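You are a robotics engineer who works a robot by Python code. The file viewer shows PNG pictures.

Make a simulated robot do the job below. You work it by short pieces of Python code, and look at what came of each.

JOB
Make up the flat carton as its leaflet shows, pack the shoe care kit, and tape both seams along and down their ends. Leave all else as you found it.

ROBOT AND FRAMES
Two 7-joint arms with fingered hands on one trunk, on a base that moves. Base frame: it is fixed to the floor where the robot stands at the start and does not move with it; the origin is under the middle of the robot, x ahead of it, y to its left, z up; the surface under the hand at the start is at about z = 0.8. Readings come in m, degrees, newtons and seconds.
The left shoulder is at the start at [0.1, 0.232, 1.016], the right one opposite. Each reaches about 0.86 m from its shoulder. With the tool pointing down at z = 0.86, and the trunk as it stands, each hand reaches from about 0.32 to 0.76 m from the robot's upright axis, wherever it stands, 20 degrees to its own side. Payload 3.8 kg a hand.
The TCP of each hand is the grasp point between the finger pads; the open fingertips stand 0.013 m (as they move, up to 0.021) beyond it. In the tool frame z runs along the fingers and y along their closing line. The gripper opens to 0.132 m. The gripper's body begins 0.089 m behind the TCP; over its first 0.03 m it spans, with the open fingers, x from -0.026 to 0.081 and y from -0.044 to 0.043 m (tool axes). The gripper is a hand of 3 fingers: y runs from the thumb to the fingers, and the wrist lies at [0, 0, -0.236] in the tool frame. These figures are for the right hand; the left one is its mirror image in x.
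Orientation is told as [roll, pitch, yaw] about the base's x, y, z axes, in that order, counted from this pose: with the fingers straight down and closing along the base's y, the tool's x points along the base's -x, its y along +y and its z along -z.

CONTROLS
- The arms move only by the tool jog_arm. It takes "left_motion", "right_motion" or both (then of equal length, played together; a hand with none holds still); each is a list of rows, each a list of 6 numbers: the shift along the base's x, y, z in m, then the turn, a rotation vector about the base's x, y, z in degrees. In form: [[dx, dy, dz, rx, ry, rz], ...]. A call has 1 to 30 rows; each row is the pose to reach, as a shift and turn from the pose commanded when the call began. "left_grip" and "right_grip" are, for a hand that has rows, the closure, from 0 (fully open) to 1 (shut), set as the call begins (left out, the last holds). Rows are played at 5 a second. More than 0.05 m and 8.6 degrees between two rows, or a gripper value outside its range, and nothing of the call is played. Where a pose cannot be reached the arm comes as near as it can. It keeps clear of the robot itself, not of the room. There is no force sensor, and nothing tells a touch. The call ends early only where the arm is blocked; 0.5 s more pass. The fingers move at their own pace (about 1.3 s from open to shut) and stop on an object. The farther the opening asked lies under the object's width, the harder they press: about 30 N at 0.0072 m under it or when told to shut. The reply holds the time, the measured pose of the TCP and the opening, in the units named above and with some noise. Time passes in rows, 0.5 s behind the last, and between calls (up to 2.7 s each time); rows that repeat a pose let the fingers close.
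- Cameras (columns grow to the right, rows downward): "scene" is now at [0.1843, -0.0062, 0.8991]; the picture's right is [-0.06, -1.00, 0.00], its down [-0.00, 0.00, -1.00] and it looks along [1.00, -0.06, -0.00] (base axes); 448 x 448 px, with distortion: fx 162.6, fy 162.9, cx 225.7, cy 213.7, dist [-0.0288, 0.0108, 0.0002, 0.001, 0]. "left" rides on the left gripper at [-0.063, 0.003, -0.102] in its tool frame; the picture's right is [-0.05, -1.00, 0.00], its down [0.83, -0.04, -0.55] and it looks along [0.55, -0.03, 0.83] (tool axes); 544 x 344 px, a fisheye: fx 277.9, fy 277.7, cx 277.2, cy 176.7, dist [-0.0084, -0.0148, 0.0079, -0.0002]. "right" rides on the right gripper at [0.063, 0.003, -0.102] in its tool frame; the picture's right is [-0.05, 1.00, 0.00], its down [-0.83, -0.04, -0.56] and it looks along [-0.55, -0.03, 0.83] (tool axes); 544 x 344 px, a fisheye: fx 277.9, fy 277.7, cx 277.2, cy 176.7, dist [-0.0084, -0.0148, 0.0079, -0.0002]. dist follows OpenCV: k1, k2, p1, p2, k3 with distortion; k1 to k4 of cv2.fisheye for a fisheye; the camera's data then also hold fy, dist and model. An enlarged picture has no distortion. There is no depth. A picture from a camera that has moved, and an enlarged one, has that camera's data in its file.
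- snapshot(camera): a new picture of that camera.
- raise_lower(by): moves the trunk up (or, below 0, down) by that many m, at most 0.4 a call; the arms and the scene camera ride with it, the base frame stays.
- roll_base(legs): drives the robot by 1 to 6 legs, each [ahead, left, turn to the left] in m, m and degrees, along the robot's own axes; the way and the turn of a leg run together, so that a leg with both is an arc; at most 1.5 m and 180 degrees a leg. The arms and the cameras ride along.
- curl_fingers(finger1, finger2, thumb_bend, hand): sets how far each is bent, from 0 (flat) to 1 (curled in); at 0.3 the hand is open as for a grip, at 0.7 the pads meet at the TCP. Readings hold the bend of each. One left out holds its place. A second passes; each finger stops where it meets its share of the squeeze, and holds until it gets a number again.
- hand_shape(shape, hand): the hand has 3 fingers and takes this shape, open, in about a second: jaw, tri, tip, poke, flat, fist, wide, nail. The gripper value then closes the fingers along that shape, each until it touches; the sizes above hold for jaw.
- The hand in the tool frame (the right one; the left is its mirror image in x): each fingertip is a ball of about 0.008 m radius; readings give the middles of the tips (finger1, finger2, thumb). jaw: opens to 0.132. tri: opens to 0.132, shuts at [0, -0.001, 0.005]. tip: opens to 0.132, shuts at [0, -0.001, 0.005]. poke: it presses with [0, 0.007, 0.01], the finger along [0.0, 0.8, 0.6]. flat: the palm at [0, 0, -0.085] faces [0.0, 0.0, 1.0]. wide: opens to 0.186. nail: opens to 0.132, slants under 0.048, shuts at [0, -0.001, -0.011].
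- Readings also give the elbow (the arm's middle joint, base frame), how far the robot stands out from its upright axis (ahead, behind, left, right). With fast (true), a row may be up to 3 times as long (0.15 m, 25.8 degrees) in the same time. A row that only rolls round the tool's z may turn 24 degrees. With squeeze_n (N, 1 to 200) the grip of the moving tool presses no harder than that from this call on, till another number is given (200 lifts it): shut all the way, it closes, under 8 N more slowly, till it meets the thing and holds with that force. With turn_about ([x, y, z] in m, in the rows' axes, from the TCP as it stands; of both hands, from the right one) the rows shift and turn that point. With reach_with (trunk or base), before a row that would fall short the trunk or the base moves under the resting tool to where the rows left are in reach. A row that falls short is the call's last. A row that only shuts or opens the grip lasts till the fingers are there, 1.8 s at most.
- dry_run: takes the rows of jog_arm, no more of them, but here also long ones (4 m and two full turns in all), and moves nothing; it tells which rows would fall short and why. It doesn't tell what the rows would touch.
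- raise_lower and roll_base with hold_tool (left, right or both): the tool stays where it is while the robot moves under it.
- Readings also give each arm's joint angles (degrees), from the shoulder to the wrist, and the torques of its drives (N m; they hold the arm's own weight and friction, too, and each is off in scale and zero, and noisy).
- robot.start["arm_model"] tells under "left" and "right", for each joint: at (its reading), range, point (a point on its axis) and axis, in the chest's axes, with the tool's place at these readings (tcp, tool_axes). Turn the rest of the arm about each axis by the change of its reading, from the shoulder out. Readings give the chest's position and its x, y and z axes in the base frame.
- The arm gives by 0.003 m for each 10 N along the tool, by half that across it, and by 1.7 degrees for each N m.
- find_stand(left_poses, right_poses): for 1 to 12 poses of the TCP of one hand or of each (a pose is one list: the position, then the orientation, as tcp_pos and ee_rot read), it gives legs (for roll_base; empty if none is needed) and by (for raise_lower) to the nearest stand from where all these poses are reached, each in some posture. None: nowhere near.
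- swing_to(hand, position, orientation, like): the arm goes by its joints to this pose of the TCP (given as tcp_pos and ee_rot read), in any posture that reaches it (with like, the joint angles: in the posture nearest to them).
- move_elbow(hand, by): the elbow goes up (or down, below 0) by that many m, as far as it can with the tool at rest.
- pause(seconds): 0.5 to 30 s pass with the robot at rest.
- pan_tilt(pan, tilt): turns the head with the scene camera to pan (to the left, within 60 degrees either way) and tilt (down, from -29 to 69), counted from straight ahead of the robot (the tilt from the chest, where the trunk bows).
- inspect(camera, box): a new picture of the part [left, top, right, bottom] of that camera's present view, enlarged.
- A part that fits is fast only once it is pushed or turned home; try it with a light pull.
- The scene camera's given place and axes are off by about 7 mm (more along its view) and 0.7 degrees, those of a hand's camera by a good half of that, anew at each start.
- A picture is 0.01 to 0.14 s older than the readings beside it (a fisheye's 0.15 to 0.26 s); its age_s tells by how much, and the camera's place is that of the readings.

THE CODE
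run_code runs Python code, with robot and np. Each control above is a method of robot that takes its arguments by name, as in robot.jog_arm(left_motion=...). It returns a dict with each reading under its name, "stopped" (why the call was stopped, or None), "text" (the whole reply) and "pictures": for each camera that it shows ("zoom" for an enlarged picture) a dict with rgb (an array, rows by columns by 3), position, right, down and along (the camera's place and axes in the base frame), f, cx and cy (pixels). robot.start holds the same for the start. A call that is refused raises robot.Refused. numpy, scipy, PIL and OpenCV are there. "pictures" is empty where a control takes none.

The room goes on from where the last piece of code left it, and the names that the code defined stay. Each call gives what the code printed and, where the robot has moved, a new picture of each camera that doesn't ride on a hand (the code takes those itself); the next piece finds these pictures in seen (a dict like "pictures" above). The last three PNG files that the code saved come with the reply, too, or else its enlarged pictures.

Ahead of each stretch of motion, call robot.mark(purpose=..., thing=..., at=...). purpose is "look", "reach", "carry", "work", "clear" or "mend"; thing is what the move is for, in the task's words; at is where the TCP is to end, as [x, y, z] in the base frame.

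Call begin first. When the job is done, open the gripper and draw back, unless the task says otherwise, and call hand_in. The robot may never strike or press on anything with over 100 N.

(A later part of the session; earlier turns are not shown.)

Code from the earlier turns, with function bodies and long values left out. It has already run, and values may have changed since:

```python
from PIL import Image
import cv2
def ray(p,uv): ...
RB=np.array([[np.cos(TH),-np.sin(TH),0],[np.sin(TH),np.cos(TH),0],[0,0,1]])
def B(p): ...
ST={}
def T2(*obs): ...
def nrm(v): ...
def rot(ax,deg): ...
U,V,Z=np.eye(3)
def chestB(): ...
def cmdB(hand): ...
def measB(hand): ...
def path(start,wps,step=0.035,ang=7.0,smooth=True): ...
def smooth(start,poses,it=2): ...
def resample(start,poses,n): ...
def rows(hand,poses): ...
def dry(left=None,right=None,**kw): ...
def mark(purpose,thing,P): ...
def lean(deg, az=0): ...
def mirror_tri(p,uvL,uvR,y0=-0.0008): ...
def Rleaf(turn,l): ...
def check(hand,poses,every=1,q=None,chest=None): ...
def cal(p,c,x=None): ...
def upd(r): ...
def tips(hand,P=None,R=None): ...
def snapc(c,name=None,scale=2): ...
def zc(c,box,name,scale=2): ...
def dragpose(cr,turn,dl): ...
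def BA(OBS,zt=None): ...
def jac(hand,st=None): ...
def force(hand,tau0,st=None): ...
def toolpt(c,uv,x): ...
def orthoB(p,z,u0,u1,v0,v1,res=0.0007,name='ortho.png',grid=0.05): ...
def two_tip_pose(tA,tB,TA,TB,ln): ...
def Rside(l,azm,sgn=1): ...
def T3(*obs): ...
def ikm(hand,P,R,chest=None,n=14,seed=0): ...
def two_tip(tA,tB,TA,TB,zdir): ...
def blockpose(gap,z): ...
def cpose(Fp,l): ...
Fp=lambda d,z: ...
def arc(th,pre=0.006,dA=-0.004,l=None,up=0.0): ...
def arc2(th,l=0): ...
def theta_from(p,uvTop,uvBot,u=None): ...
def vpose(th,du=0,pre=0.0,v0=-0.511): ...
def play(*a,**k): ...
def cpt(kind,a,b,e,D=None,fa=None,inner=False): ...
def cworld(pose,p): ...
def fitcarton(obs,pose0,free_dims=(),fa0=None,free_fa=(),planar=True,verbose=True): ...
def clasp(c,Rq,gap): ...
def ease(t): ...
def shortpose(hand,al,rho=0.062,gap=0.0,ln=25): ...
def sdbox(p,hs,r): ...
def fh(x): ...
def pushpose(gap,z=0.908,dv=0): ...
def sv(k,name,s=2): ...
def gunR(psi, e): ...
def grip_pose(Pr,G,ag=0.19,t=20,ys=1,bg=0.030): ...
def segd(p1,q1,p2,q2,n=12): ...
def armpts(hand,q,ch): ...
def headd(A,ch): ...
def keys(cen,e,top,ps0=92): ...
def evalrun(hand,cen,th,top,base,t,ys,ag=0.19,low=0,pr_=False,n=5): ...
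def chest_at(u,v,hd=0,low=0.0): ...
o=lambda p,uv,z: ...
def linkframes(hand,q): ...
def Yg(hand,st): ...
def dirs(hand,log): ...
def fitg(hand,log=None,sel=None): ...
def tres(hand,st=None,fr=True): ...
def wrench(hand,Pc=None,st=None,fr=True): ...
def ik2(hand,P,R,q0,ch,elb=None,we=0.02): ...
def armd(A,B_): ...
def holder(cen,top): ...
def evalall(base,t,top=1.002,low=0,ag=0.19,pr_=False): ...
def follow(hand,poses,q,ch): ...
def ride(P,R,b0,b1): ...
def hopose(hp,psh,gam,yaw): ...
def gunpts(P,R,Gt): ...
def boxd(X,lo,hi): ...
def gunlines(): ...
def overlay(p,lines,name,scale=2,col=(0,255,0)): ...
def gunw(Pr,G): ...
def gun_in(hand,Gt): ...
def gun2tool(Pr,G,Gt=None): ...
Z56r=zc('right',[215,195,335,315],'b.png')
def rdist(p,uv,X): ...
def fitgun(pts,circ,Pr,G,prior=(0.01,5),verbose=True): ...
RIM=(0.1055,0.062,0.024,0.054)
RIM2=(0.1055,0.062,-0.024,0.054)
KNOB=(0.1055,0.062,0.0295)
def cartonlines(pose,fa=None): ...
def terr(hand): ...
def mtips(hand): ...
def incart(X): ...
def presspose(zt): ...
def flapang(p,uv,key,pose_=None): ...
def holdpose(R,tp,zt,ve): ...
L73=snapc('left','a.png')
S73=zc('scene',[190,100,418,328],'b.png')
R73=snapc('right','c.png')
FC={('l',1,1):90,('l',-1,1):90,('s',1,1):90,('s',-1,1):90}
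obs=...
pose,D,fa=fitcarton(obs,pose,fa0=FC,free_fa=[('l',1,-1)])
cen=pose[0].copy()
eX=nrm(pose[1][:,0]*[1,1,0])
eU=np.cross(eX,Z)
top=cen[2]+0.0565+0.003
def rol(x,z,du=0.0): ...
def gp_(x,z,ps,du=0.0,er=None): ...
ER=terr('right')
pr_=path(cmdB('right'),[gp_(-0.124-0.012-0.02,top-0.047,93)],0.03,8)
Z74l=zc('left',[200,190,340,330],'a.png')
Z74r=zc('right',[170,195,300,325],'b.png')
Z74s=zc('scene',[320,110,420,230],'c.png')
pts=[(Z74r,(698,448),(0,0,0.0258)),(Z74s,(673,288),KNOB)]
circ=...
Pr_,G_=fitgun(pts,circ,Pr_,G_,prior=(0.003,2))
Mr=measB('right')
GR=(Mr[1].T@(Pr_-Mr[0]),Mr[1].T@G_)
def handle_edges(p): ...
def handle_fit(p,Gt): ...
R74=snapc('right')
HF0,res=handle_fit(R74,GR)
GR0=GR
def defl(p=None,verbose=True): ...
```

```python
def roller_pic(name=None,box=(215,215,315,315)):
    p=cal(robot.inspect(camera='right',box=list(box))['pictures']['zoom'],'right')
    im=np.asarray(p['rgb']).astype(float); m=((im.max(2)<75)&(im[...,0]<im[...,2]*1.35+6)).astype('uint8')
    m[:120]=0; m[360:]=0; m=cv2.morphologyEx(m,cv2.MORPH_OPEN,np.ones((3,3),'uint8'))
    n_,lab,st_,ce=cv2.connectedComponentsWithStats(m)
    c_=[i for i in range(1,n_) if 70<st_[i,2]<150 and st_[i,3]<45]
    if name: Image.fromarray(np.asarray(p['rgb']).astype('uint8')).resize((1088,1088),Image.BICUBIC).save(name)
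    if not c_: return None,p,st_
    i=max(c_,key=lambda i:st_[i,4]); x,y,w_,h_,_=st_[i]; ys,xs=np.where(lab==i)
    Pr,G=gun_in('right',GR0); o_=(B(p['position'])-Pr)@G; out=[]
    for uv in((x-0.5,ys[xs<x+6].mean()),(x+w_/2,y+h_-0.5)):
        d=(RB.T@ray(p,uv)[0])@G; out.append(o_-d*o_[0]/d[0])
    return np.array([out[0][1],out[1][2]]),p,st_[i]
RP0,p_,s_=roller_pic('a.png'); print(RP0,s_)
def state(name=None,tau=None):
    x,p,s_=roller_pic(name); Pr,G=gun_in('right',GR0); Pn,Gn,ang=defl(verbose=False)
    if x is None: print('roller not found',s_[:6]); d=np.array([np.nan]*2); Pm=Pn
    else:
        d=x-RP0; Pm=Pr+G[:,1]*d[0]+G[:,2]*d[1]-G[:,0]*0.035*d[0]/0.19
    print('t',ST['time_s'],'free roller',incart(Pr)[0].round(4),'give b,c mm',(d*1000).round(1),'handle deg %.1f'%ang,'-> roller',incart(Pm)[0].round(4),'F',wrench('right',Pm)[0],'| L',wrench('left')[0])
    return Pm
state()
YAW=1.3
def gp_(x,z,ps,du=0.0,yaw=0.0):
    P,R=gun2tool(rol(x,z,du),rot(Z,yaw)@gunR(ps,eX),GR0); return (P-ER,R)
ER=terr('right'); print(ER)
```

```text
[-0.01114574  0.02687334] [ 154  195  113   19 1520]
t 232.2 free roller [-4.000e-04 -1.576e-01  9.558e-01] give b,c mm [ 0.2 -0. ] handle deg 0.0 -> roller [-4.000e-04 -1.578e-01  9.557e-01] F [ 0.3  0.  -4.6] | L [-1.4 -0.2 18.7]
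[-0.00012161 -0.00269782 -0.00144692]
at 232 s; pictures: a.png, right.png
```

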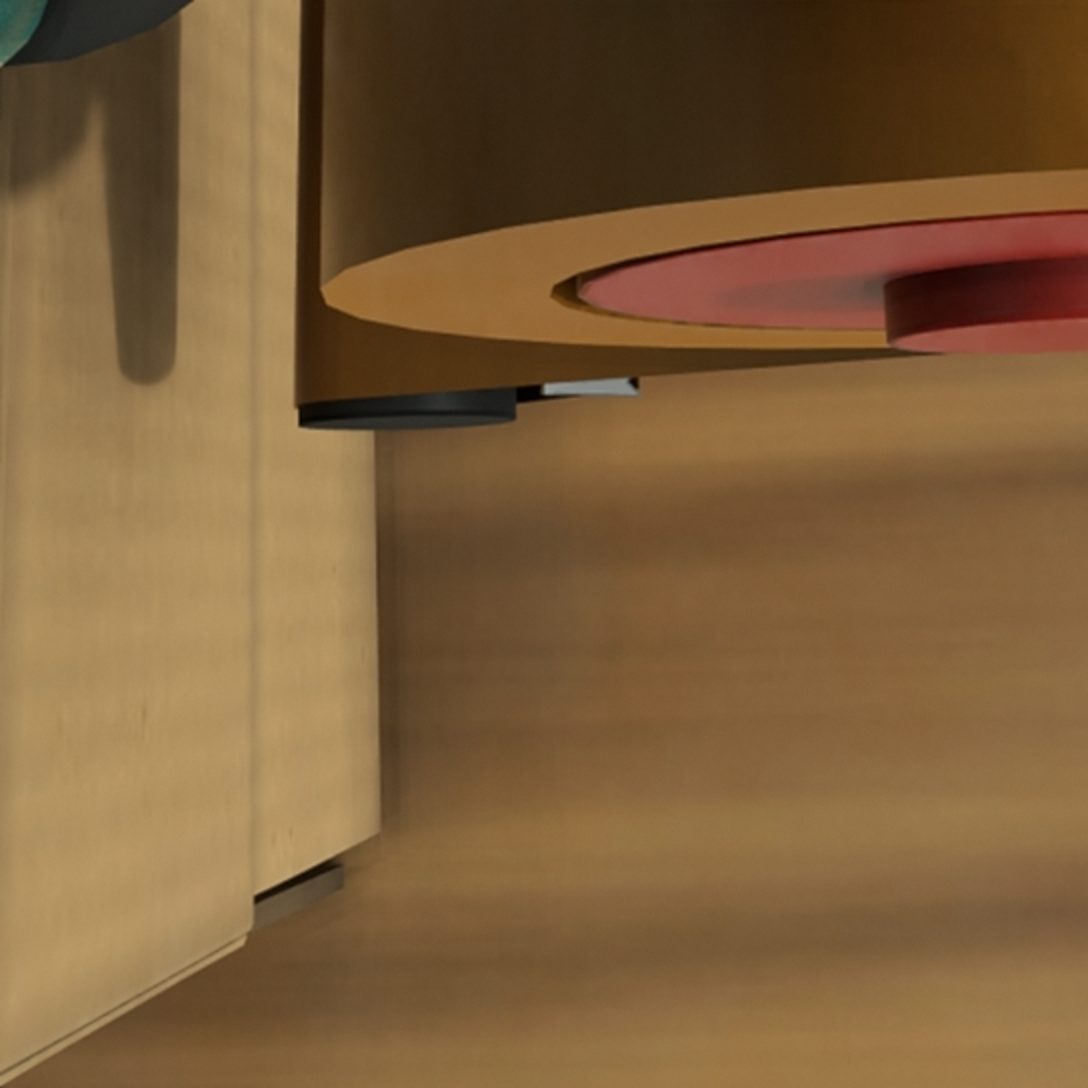

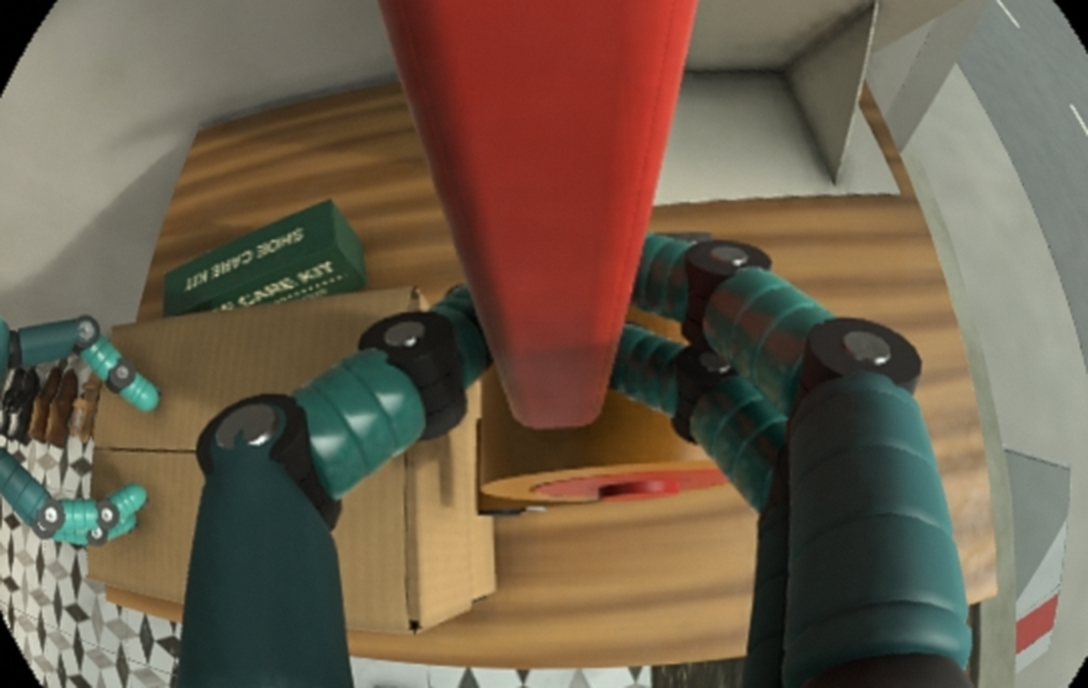

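```python
pr_=[gp_(-0.148,0.951,93,yaw=0.6),gp_(-0.139,0.948,93,yaw=YAW),gp_(-0.133,0.948,93,yaw=YAW),gp_(-0.129,0.948,93,yaw=YAW)]
mark('work','tape the bottom seam',pr_[-1][0])
play(right=pr_); state('a.png')
S75=zc('scene',[300,110,420,260],'b.png')
```

```text
t 233.4 stopped: None | base uv [-0.374 -0.152] hd -7.8 chest [-0.391 -0.149  1.183]
  right P [ 0.1495 -0.511   1.1353] z [ 0.81  0.04 -0.59] y [ 0.02 -1.   -0.03] w 0.0176 bend [0.65, 0.65, 0.65] q [106.9, 90.8, -93.5, 117.6, -116.2, 42.6, -30.0] elb [-0.29 -0.68  1.31] ('err', array([-0.001 , -0.0012, -0.0012]))
t 233.4 free roller [-1.000e-04 -1.281e-01  9.481e-01] give b,c mm [8.1 0.1] handle deg -2.3 -> roller [-0.     -0.1362  0.9462] F [ 0.5 -0.7 -4.8] | L [-1.6  0.2 18.5]
at 233 s; pictures: scene, a.png, right.png, b.png
```

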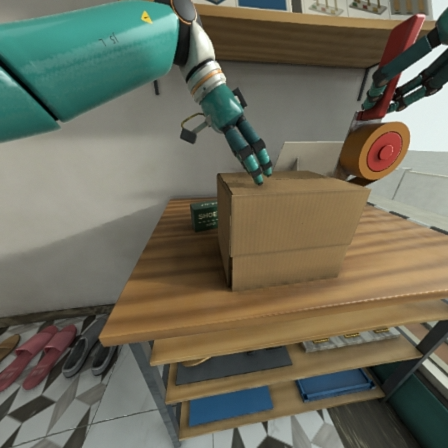

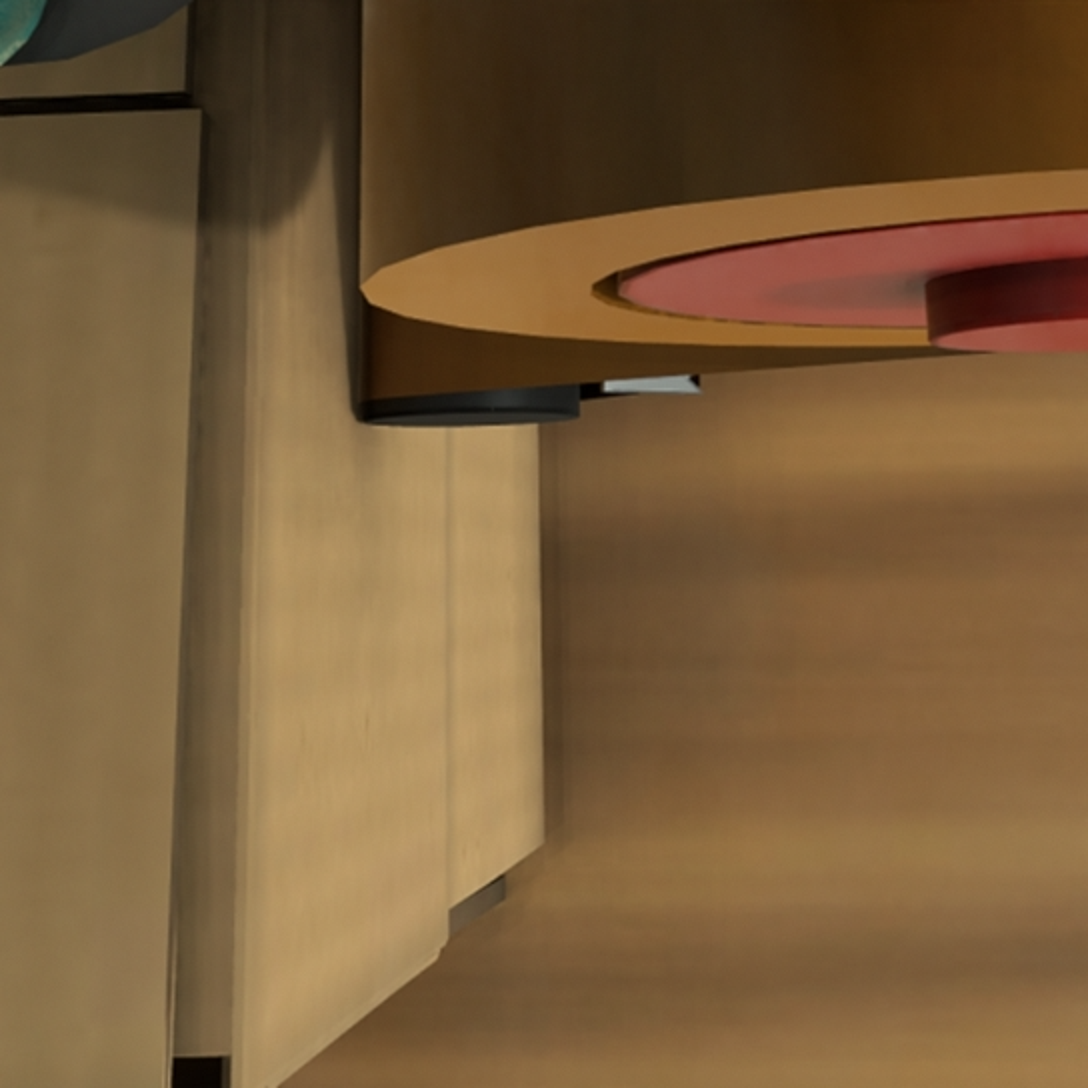

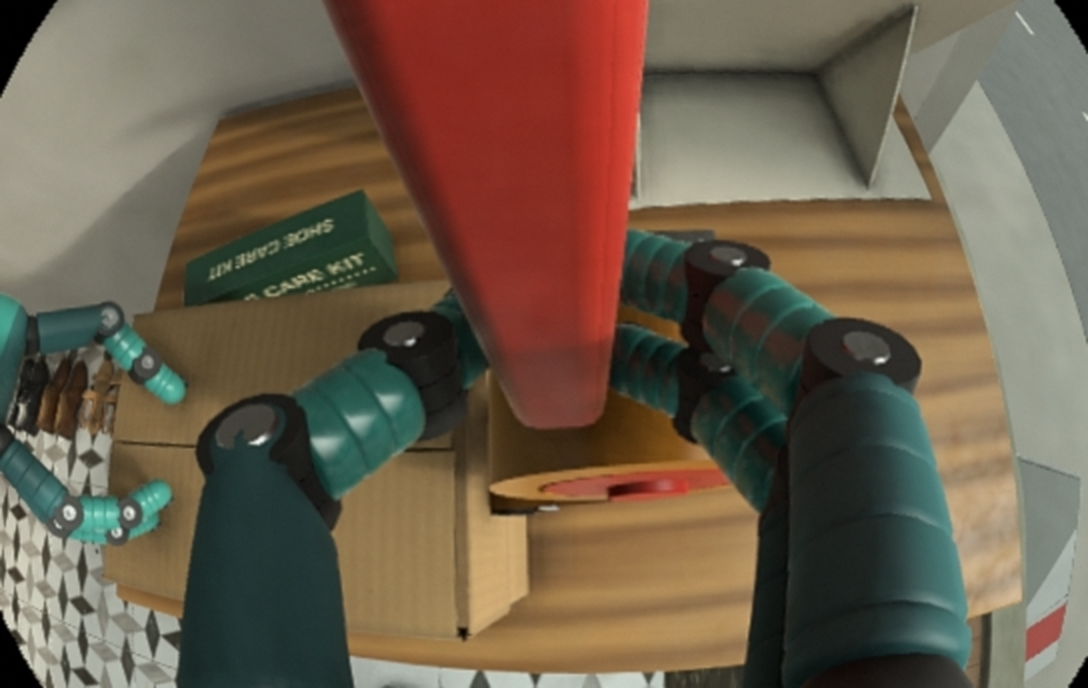

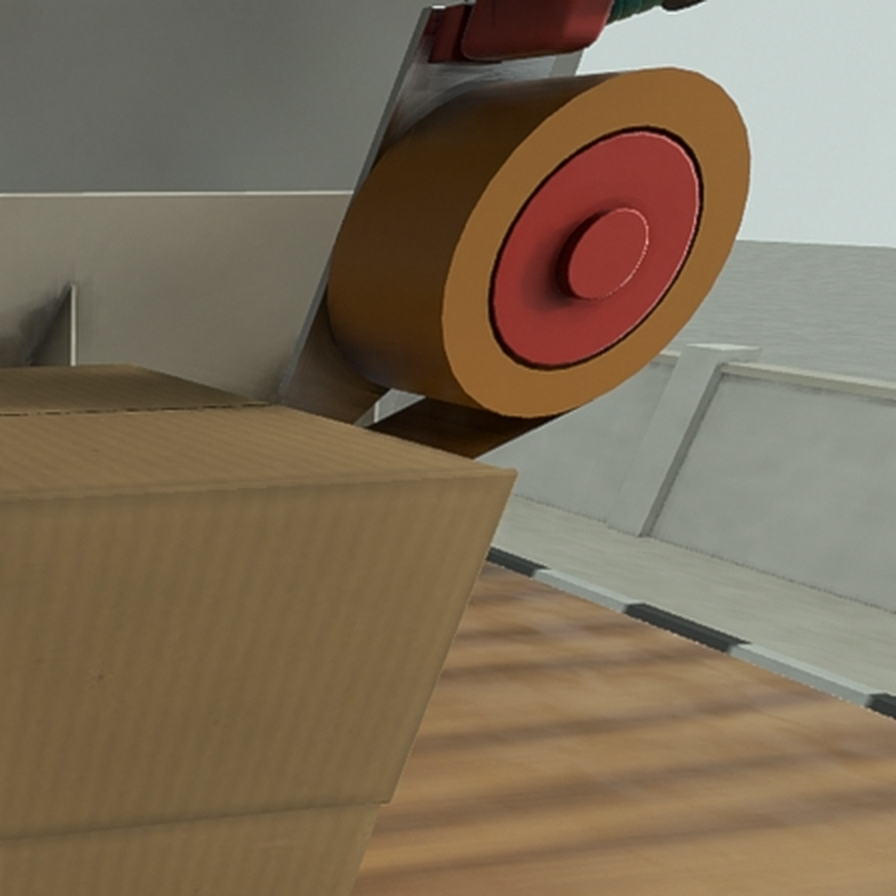

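```python
ER=terr('right')
pr_=[gp_(-0.123,0.949,94.5,yaw=YAW),gp_(-0.117,0.950,96.3,yaw=YAW)]
play(right=pr_); state('a.png'); print(tres('right',fr=False).round(2))
```

```text
t 234.3 stopped: None | base uv [-0.374 -0.152] hd -7.8 chest [-0.391 -0.149  1.183]
  right P [ 0.1516 -0.5106  1.1353] z [ 0.8   0.07 -0.59] y [ 0.02 -1.   -0.09] w 0.0182 bend [0.66, 0.65, 0.65] q [106.2, 91.2, -93.3, 116.5, -113.5, 40.3, -30.8] elb [-0.29 -0.68  1.31] ('err', array([ 0.    , -0.0005,  0.0001]))
t 234.3 free roller [ 9.000e-04 -1.180e-01  9.508e-01] give b,c mm [19.1  0.9] handle deg -5.1 -> roller [ 4.000e-04 -1.367e-01  9.453e-01] F [ 0.7 -1.5 -4.9] | L [-1.5  0.4 18.3]
[ 3.59 -0.57  2.26 -0.22  0.22 -1.07  0.21]
at 234 s; pictures: scene, a.png, right.png
```

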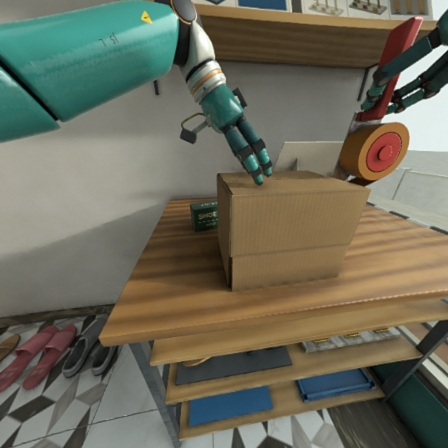

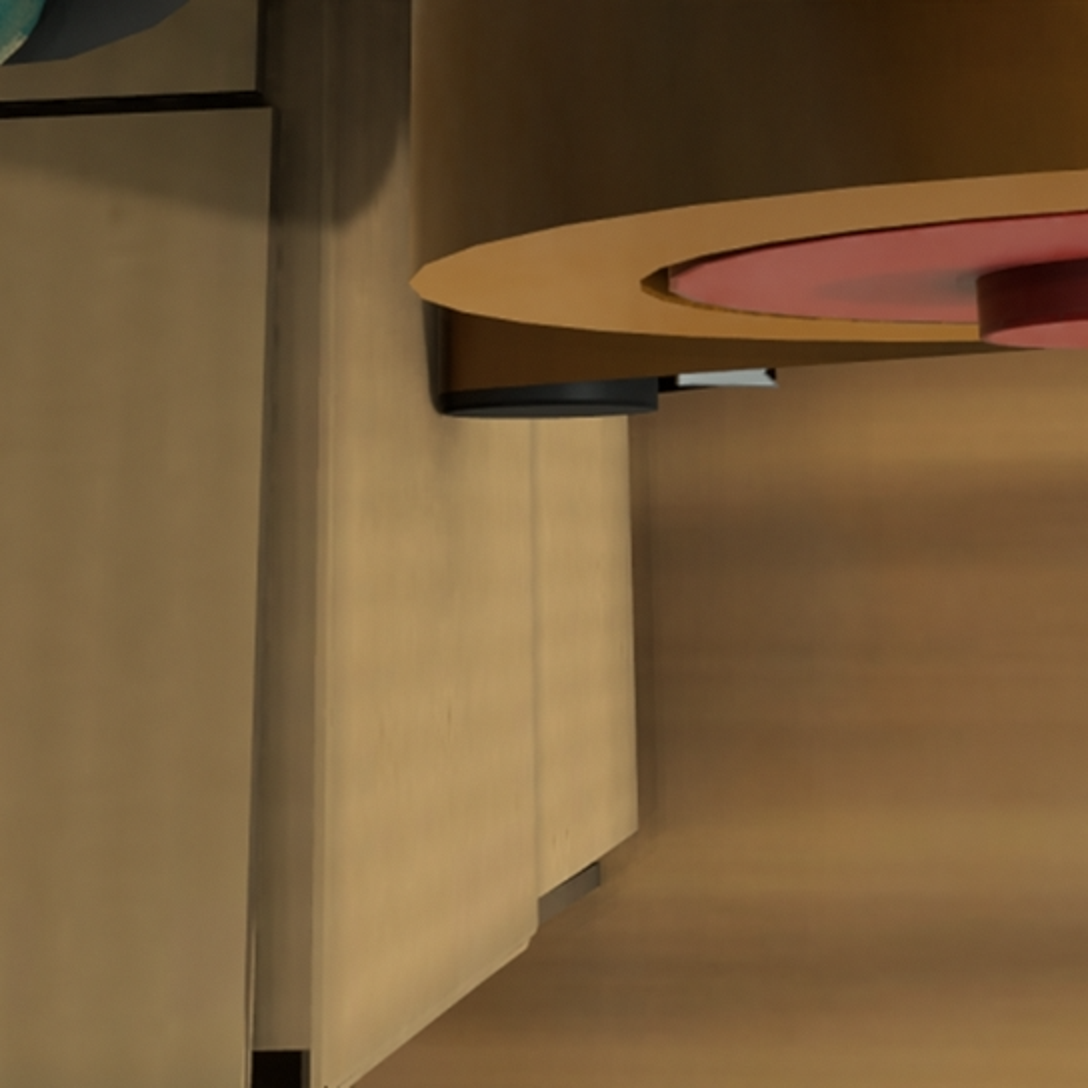

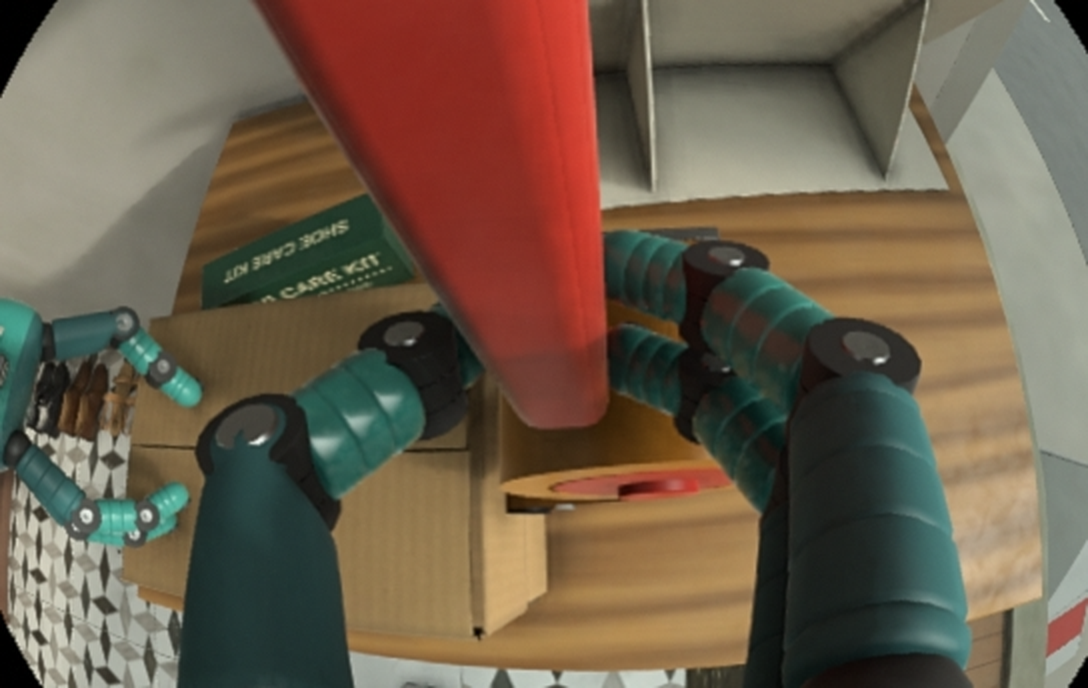

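```python
ER=terr('right')
pr_=[gp_(-0.117,z_,96.3,yaw=YAW) for z_ in(0.954,0.961,0.968,0.975)]
play(right=pr_); state('a.png'); print(tres('right',fr=False).round(2))
S76=zc('scene',[300,110,420,260],'b.png')
```

```text
t 235.3 stopped: None | base uv [-0.374 -0.152] hd -7.8 chest [-0.391 -0.149  1.183]
  right P [ 0.1498 -0.5101  1.1568] z [ 0.8   0.07 -0.59] y [ 0.02 -1.   -0.09] w 0.0181 bend [0.66, 0.65, 0.65] q [108.3, 91.6, -91.9, 115.5, -108.8, 42.3, -34.4] elb [-0.3  -0.68  1.31] ('err', array([-0.0008,  0.0005, -0.0021]))
t 235.3 free roller [-9.000e-04 -1.176e-01  9.723e-01] give b,c mm [18.7 -2.3] handle deg -5.6 -> roller [ 0.0019 -0.1358  0.967 ] F [ 0.6 -1.5 -4.8] | L [-1.6  0.4 18.8]
[ 3.44 -0.54  2.28 -0.32  0.23 -1.09  0.15]
at 235 s; pictures: scene, a.png, right.png, b.png
```

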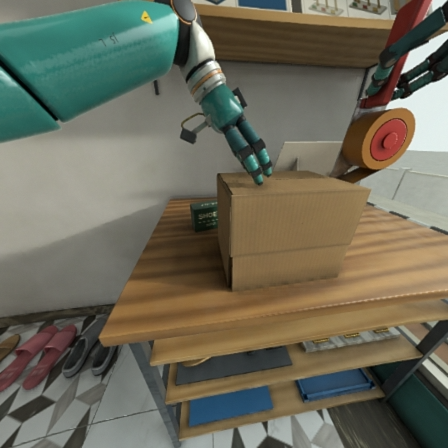

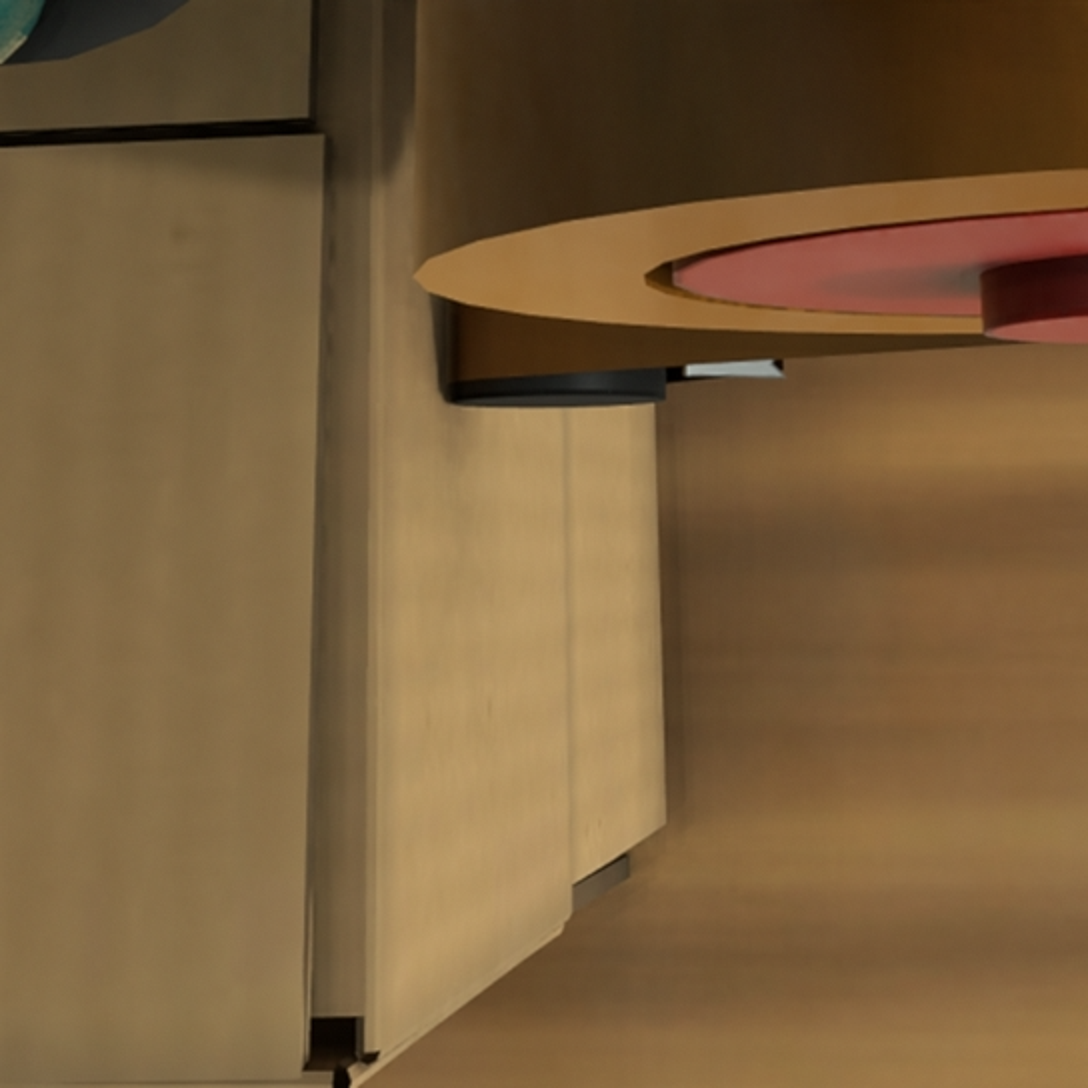

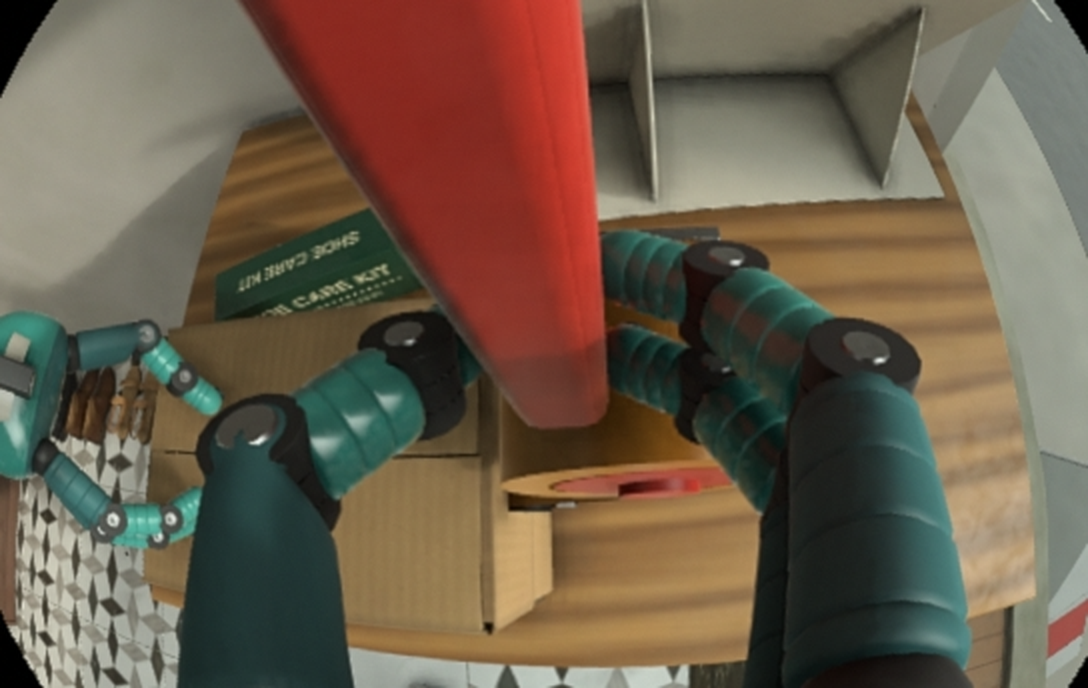

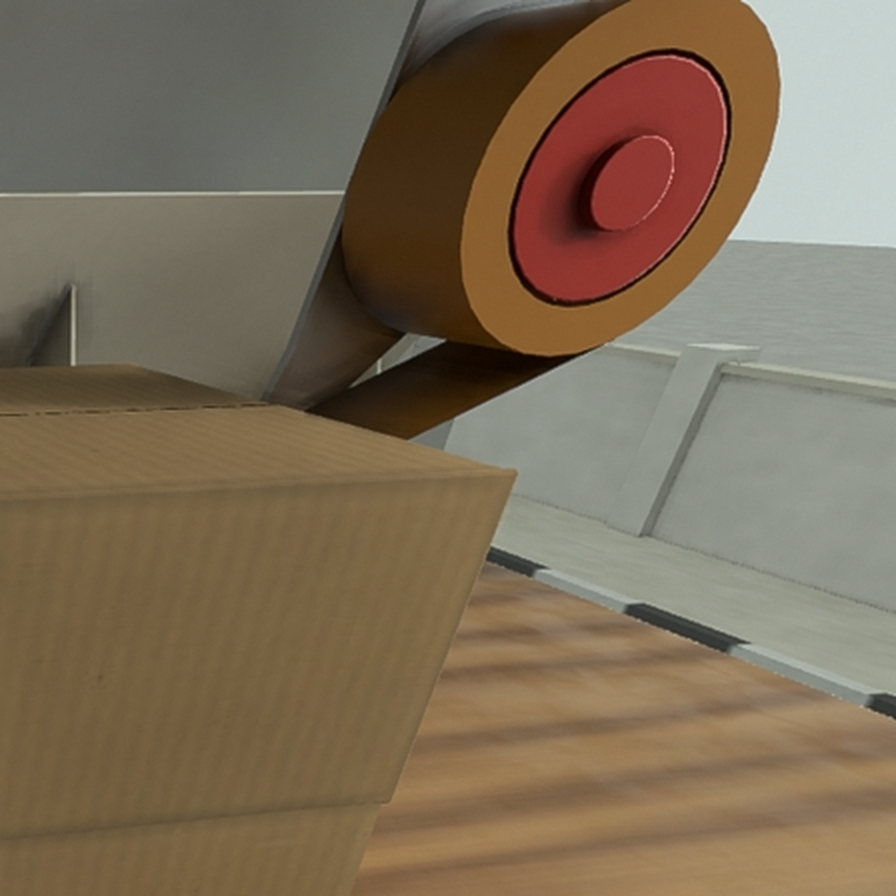

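```python
Z77=zc('right',[248,236,298,272],'a.png')
def crop(p,box,name,s):
    Image.fromarray(np.asarray(p['rgb']).astype('uint8')).crop(box).resize(((box[2]-box[0])*s,(box[3]-box[1])*s),Image.BICUBIC).save(name)
crop(Z56r,(110,220,300,300),'b.png',5)
im=np.asarray(Z77['rgb']).astype(float); Image.fromarray((255*(im/255)**0.5).astype('uint8')).resize((1088,1088),Image.BICUBIC).save('c.png')
```

```text
at 235 s; pictures: a.png, b.png, c.png
```

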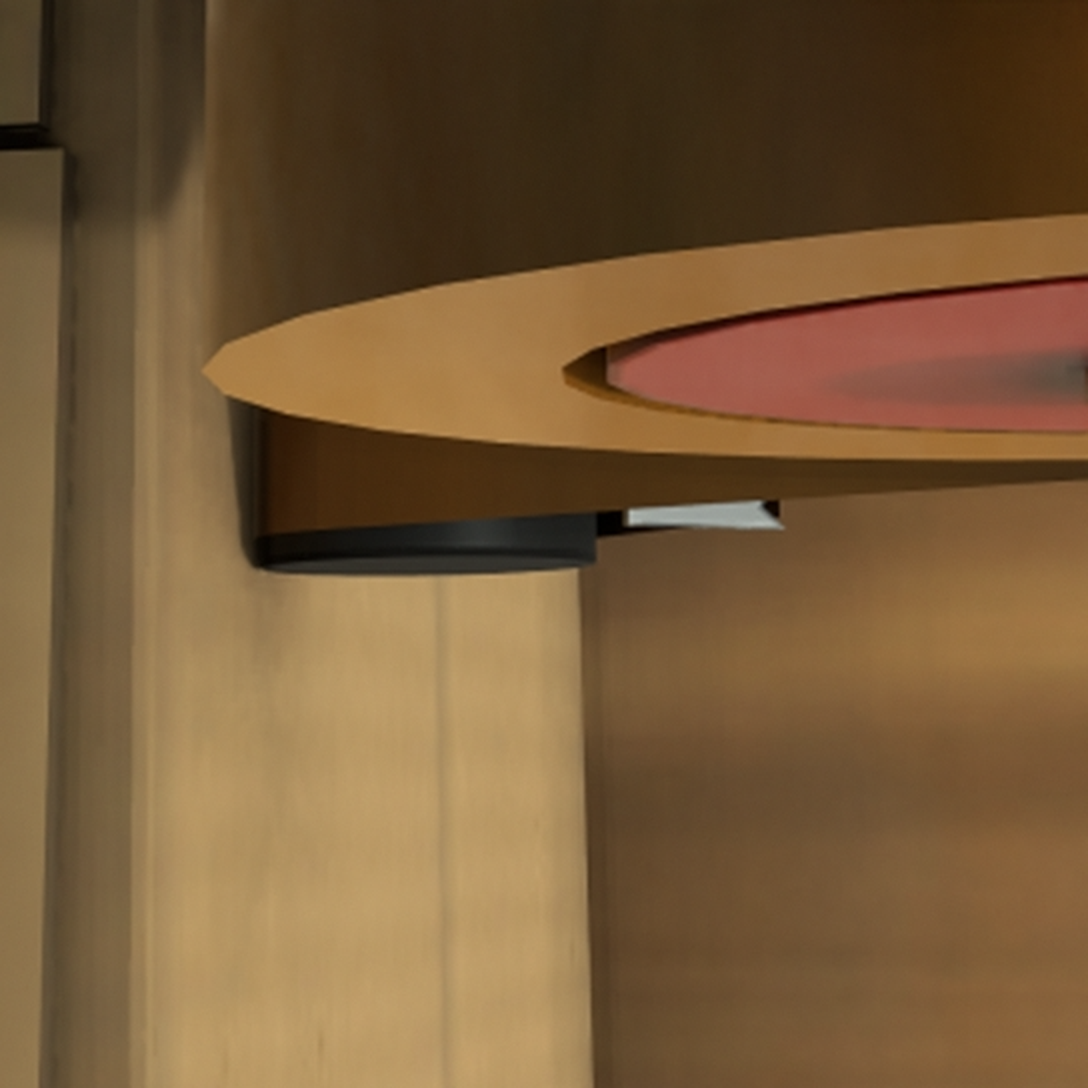

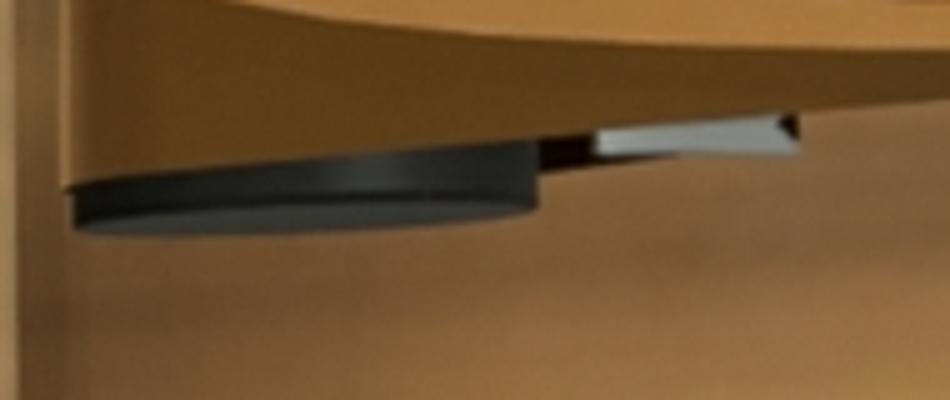

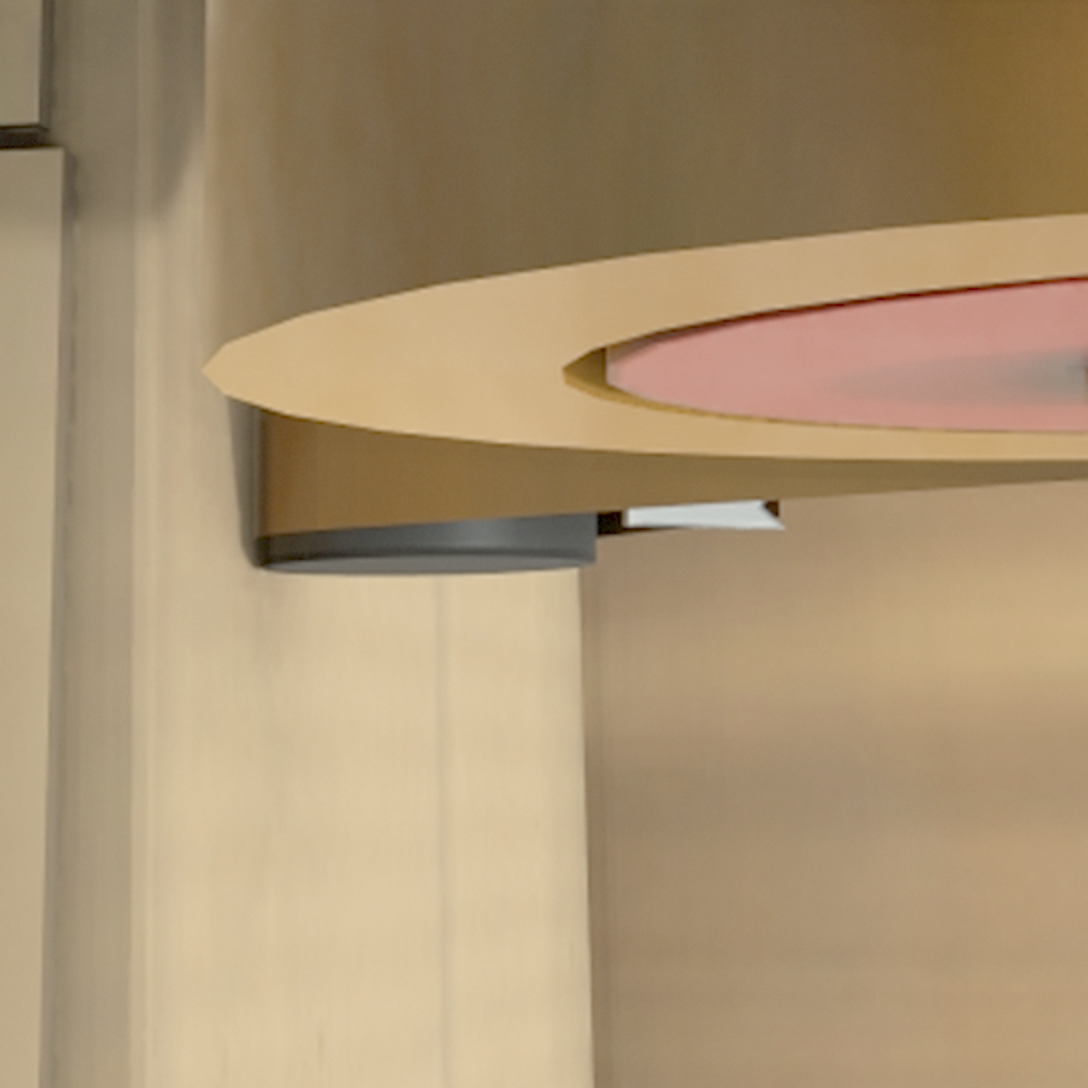

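```python
ER=terr('right')
pr_=[gp_(-0.135,0.970,93,yaw=YAW),gp_(-0.150,0.962,90,yaw=YAW),gp_(-0.158,0.955,88,yaw=YAW)]
mark('mend','tape the bottom seam',pr_[-1][0])
play(right=pr_); state('a.png'); print(tres('right',fr=False).round(2))
```

```text
t 236.3 stopped: None | base uv [-0.374 -0.152] hd -7.8 chest [-0.391 -0.149  1.183]
  right P [ 0.1519 -0.5268  1.1462] z [ 0.8  -0.01 -0.6 ] y [ 0.03 -1.    0.05] w 0.0178 bend [0.65, 0.65, 0.65] q [107.6, 91.0, -92.6, 116.0, -114.6, 45.4, -36.2] elb [-0.29 -0.68  1.31] ('err', array([ 0.001 , -0.0011, -0.0012]))
t 236.3 free roller [ 6.000e-04 -1.598e-01  9.559e-01] give b,c mm [ 2.5 -0.4] handle deg -0.8 -> roller [ 0.0011 -0.1623  0.9555] F [ 1.3  0.2 -5.2] | L [-1.6 -0.1 18.4]
[ 2.97  0.57  1.81 -0.95 -0.2  -0.39 -0.1 ]
at 236 s; pictures: scene, a.png, right.png
```

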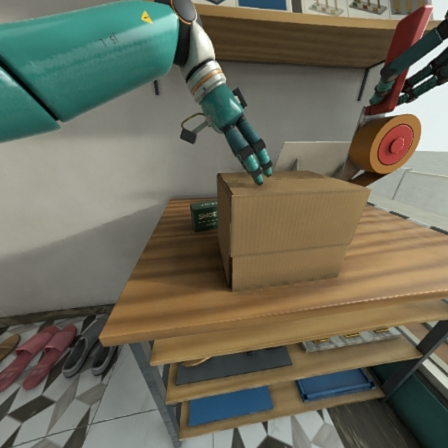

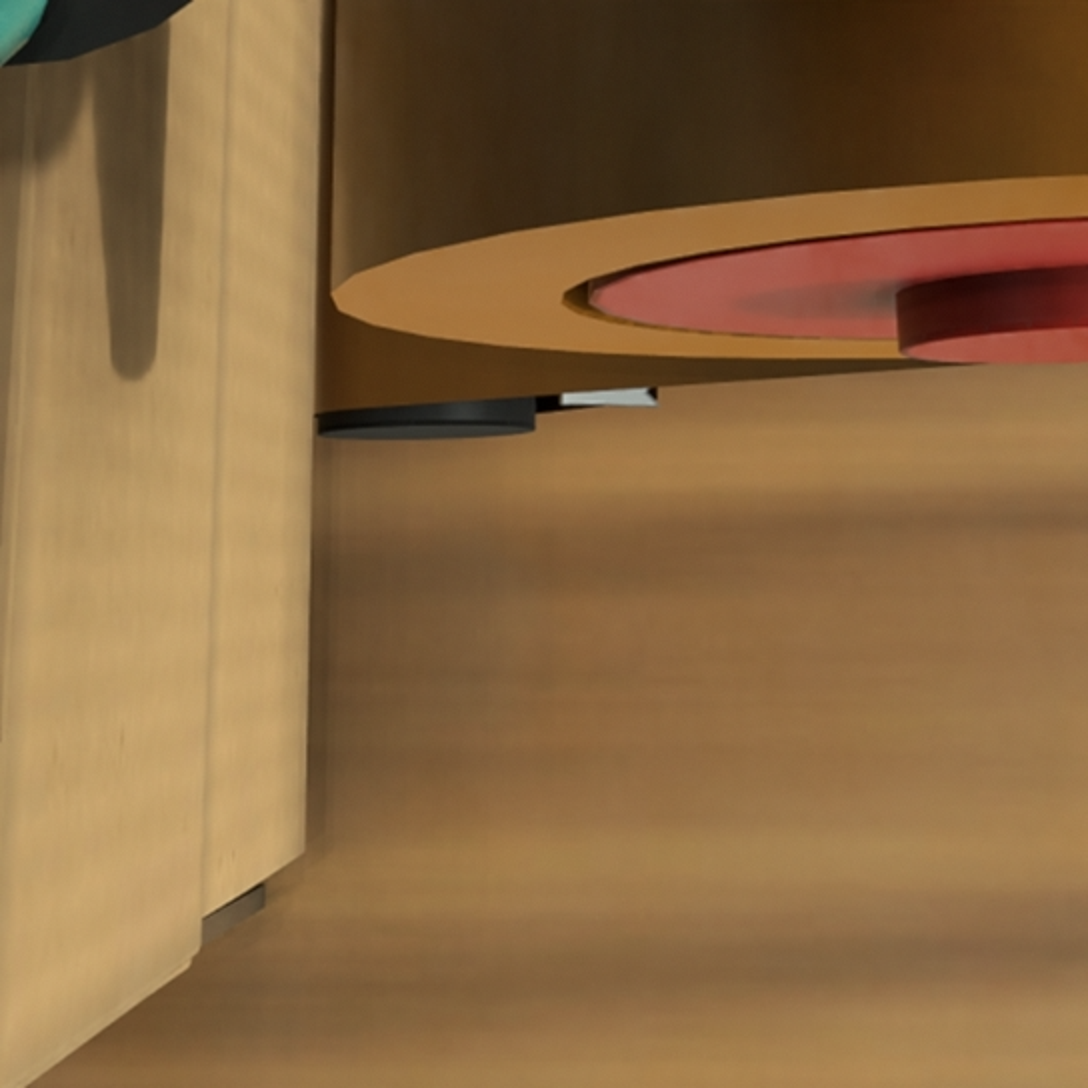

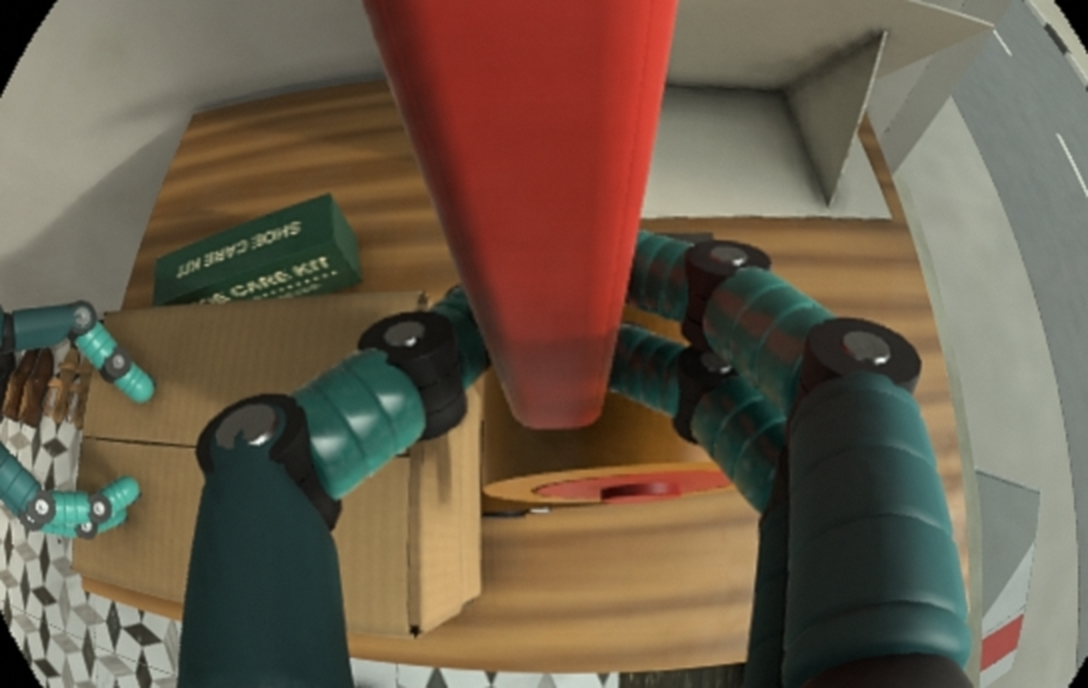

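```python
def gload(x,z,ps,give,du=0.0,yaw=0.0):
    # roller wanted at (x,z), gun at ps, while the grip gives by `give` degrees (roller held back toward +b)
    G=rot(Z,yaw)@gunR(ps,eX); piv=rol(x,z,du)+G@np.array([0.188,0.035,0]); Gf=rot(Z,yaw)@gunR(ps+give,eX)
    P,R=gun2tool(piv-Gf@np.array([0.188,0.035,0]),Gf,GR0); return (P-ER,R)
ER=terr('right')
pr_=[gload(-0.150,0.948,84,0.5,yaw=YAW),gload(-0.139,0.945,79,1,yaw=YAW),gload(-0.136,0.945,78,4,yaw=YAW),gload(-0.136,0.945,78,7.5,yaw=YAW),gload(-0.136,0.945,78,10.5,yaw=YAW)]
mark('work','tape the bottom seam',pr_[-1][0])
play(right=pr_); state('a.png'); print(tres('right',fr=False).round(2),ST['right_fingertips'])
```

```text
t 237.6 stopped: None | base uv [-0.374 -0.152] hd -7.8 chest [-0.391 -0.149  1.183]
  right P [ 0.1461 -0.4728  1.1388] z [ 0.8  -0.02 -0.59] y [ 0.02 -1.    0.06] w 0.0173 bend [0.66, 0.65, 0.65] q [106.8, 85.2, -89.5, 121.3, -121.5, 53.0, -24.4] elb [-0.26 -0.67  1.31] ('err', array([-0.0017, -0.0041,  0.0002]))
t 237.6 free roller [-0.0043 -0.1069  0.9483] give b,c mm [23.1  0.1] handle deg -5.8 -> roller [-0.004  -0.1302  0.945 ] F [ 0.2 -3.5 -4.6] | L [-1.7  1.  18.5]
[ 2.99 -0.56  2.82  0.14  0.19 -1.56  0.32] [[0.0115, 0.0157, 0.0038], [-0.0113, 0.016, 0.0035], [-0.0007, -0.0169, 0.0044]]
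at 238 s; pictures: scene, a.png, right.png
```

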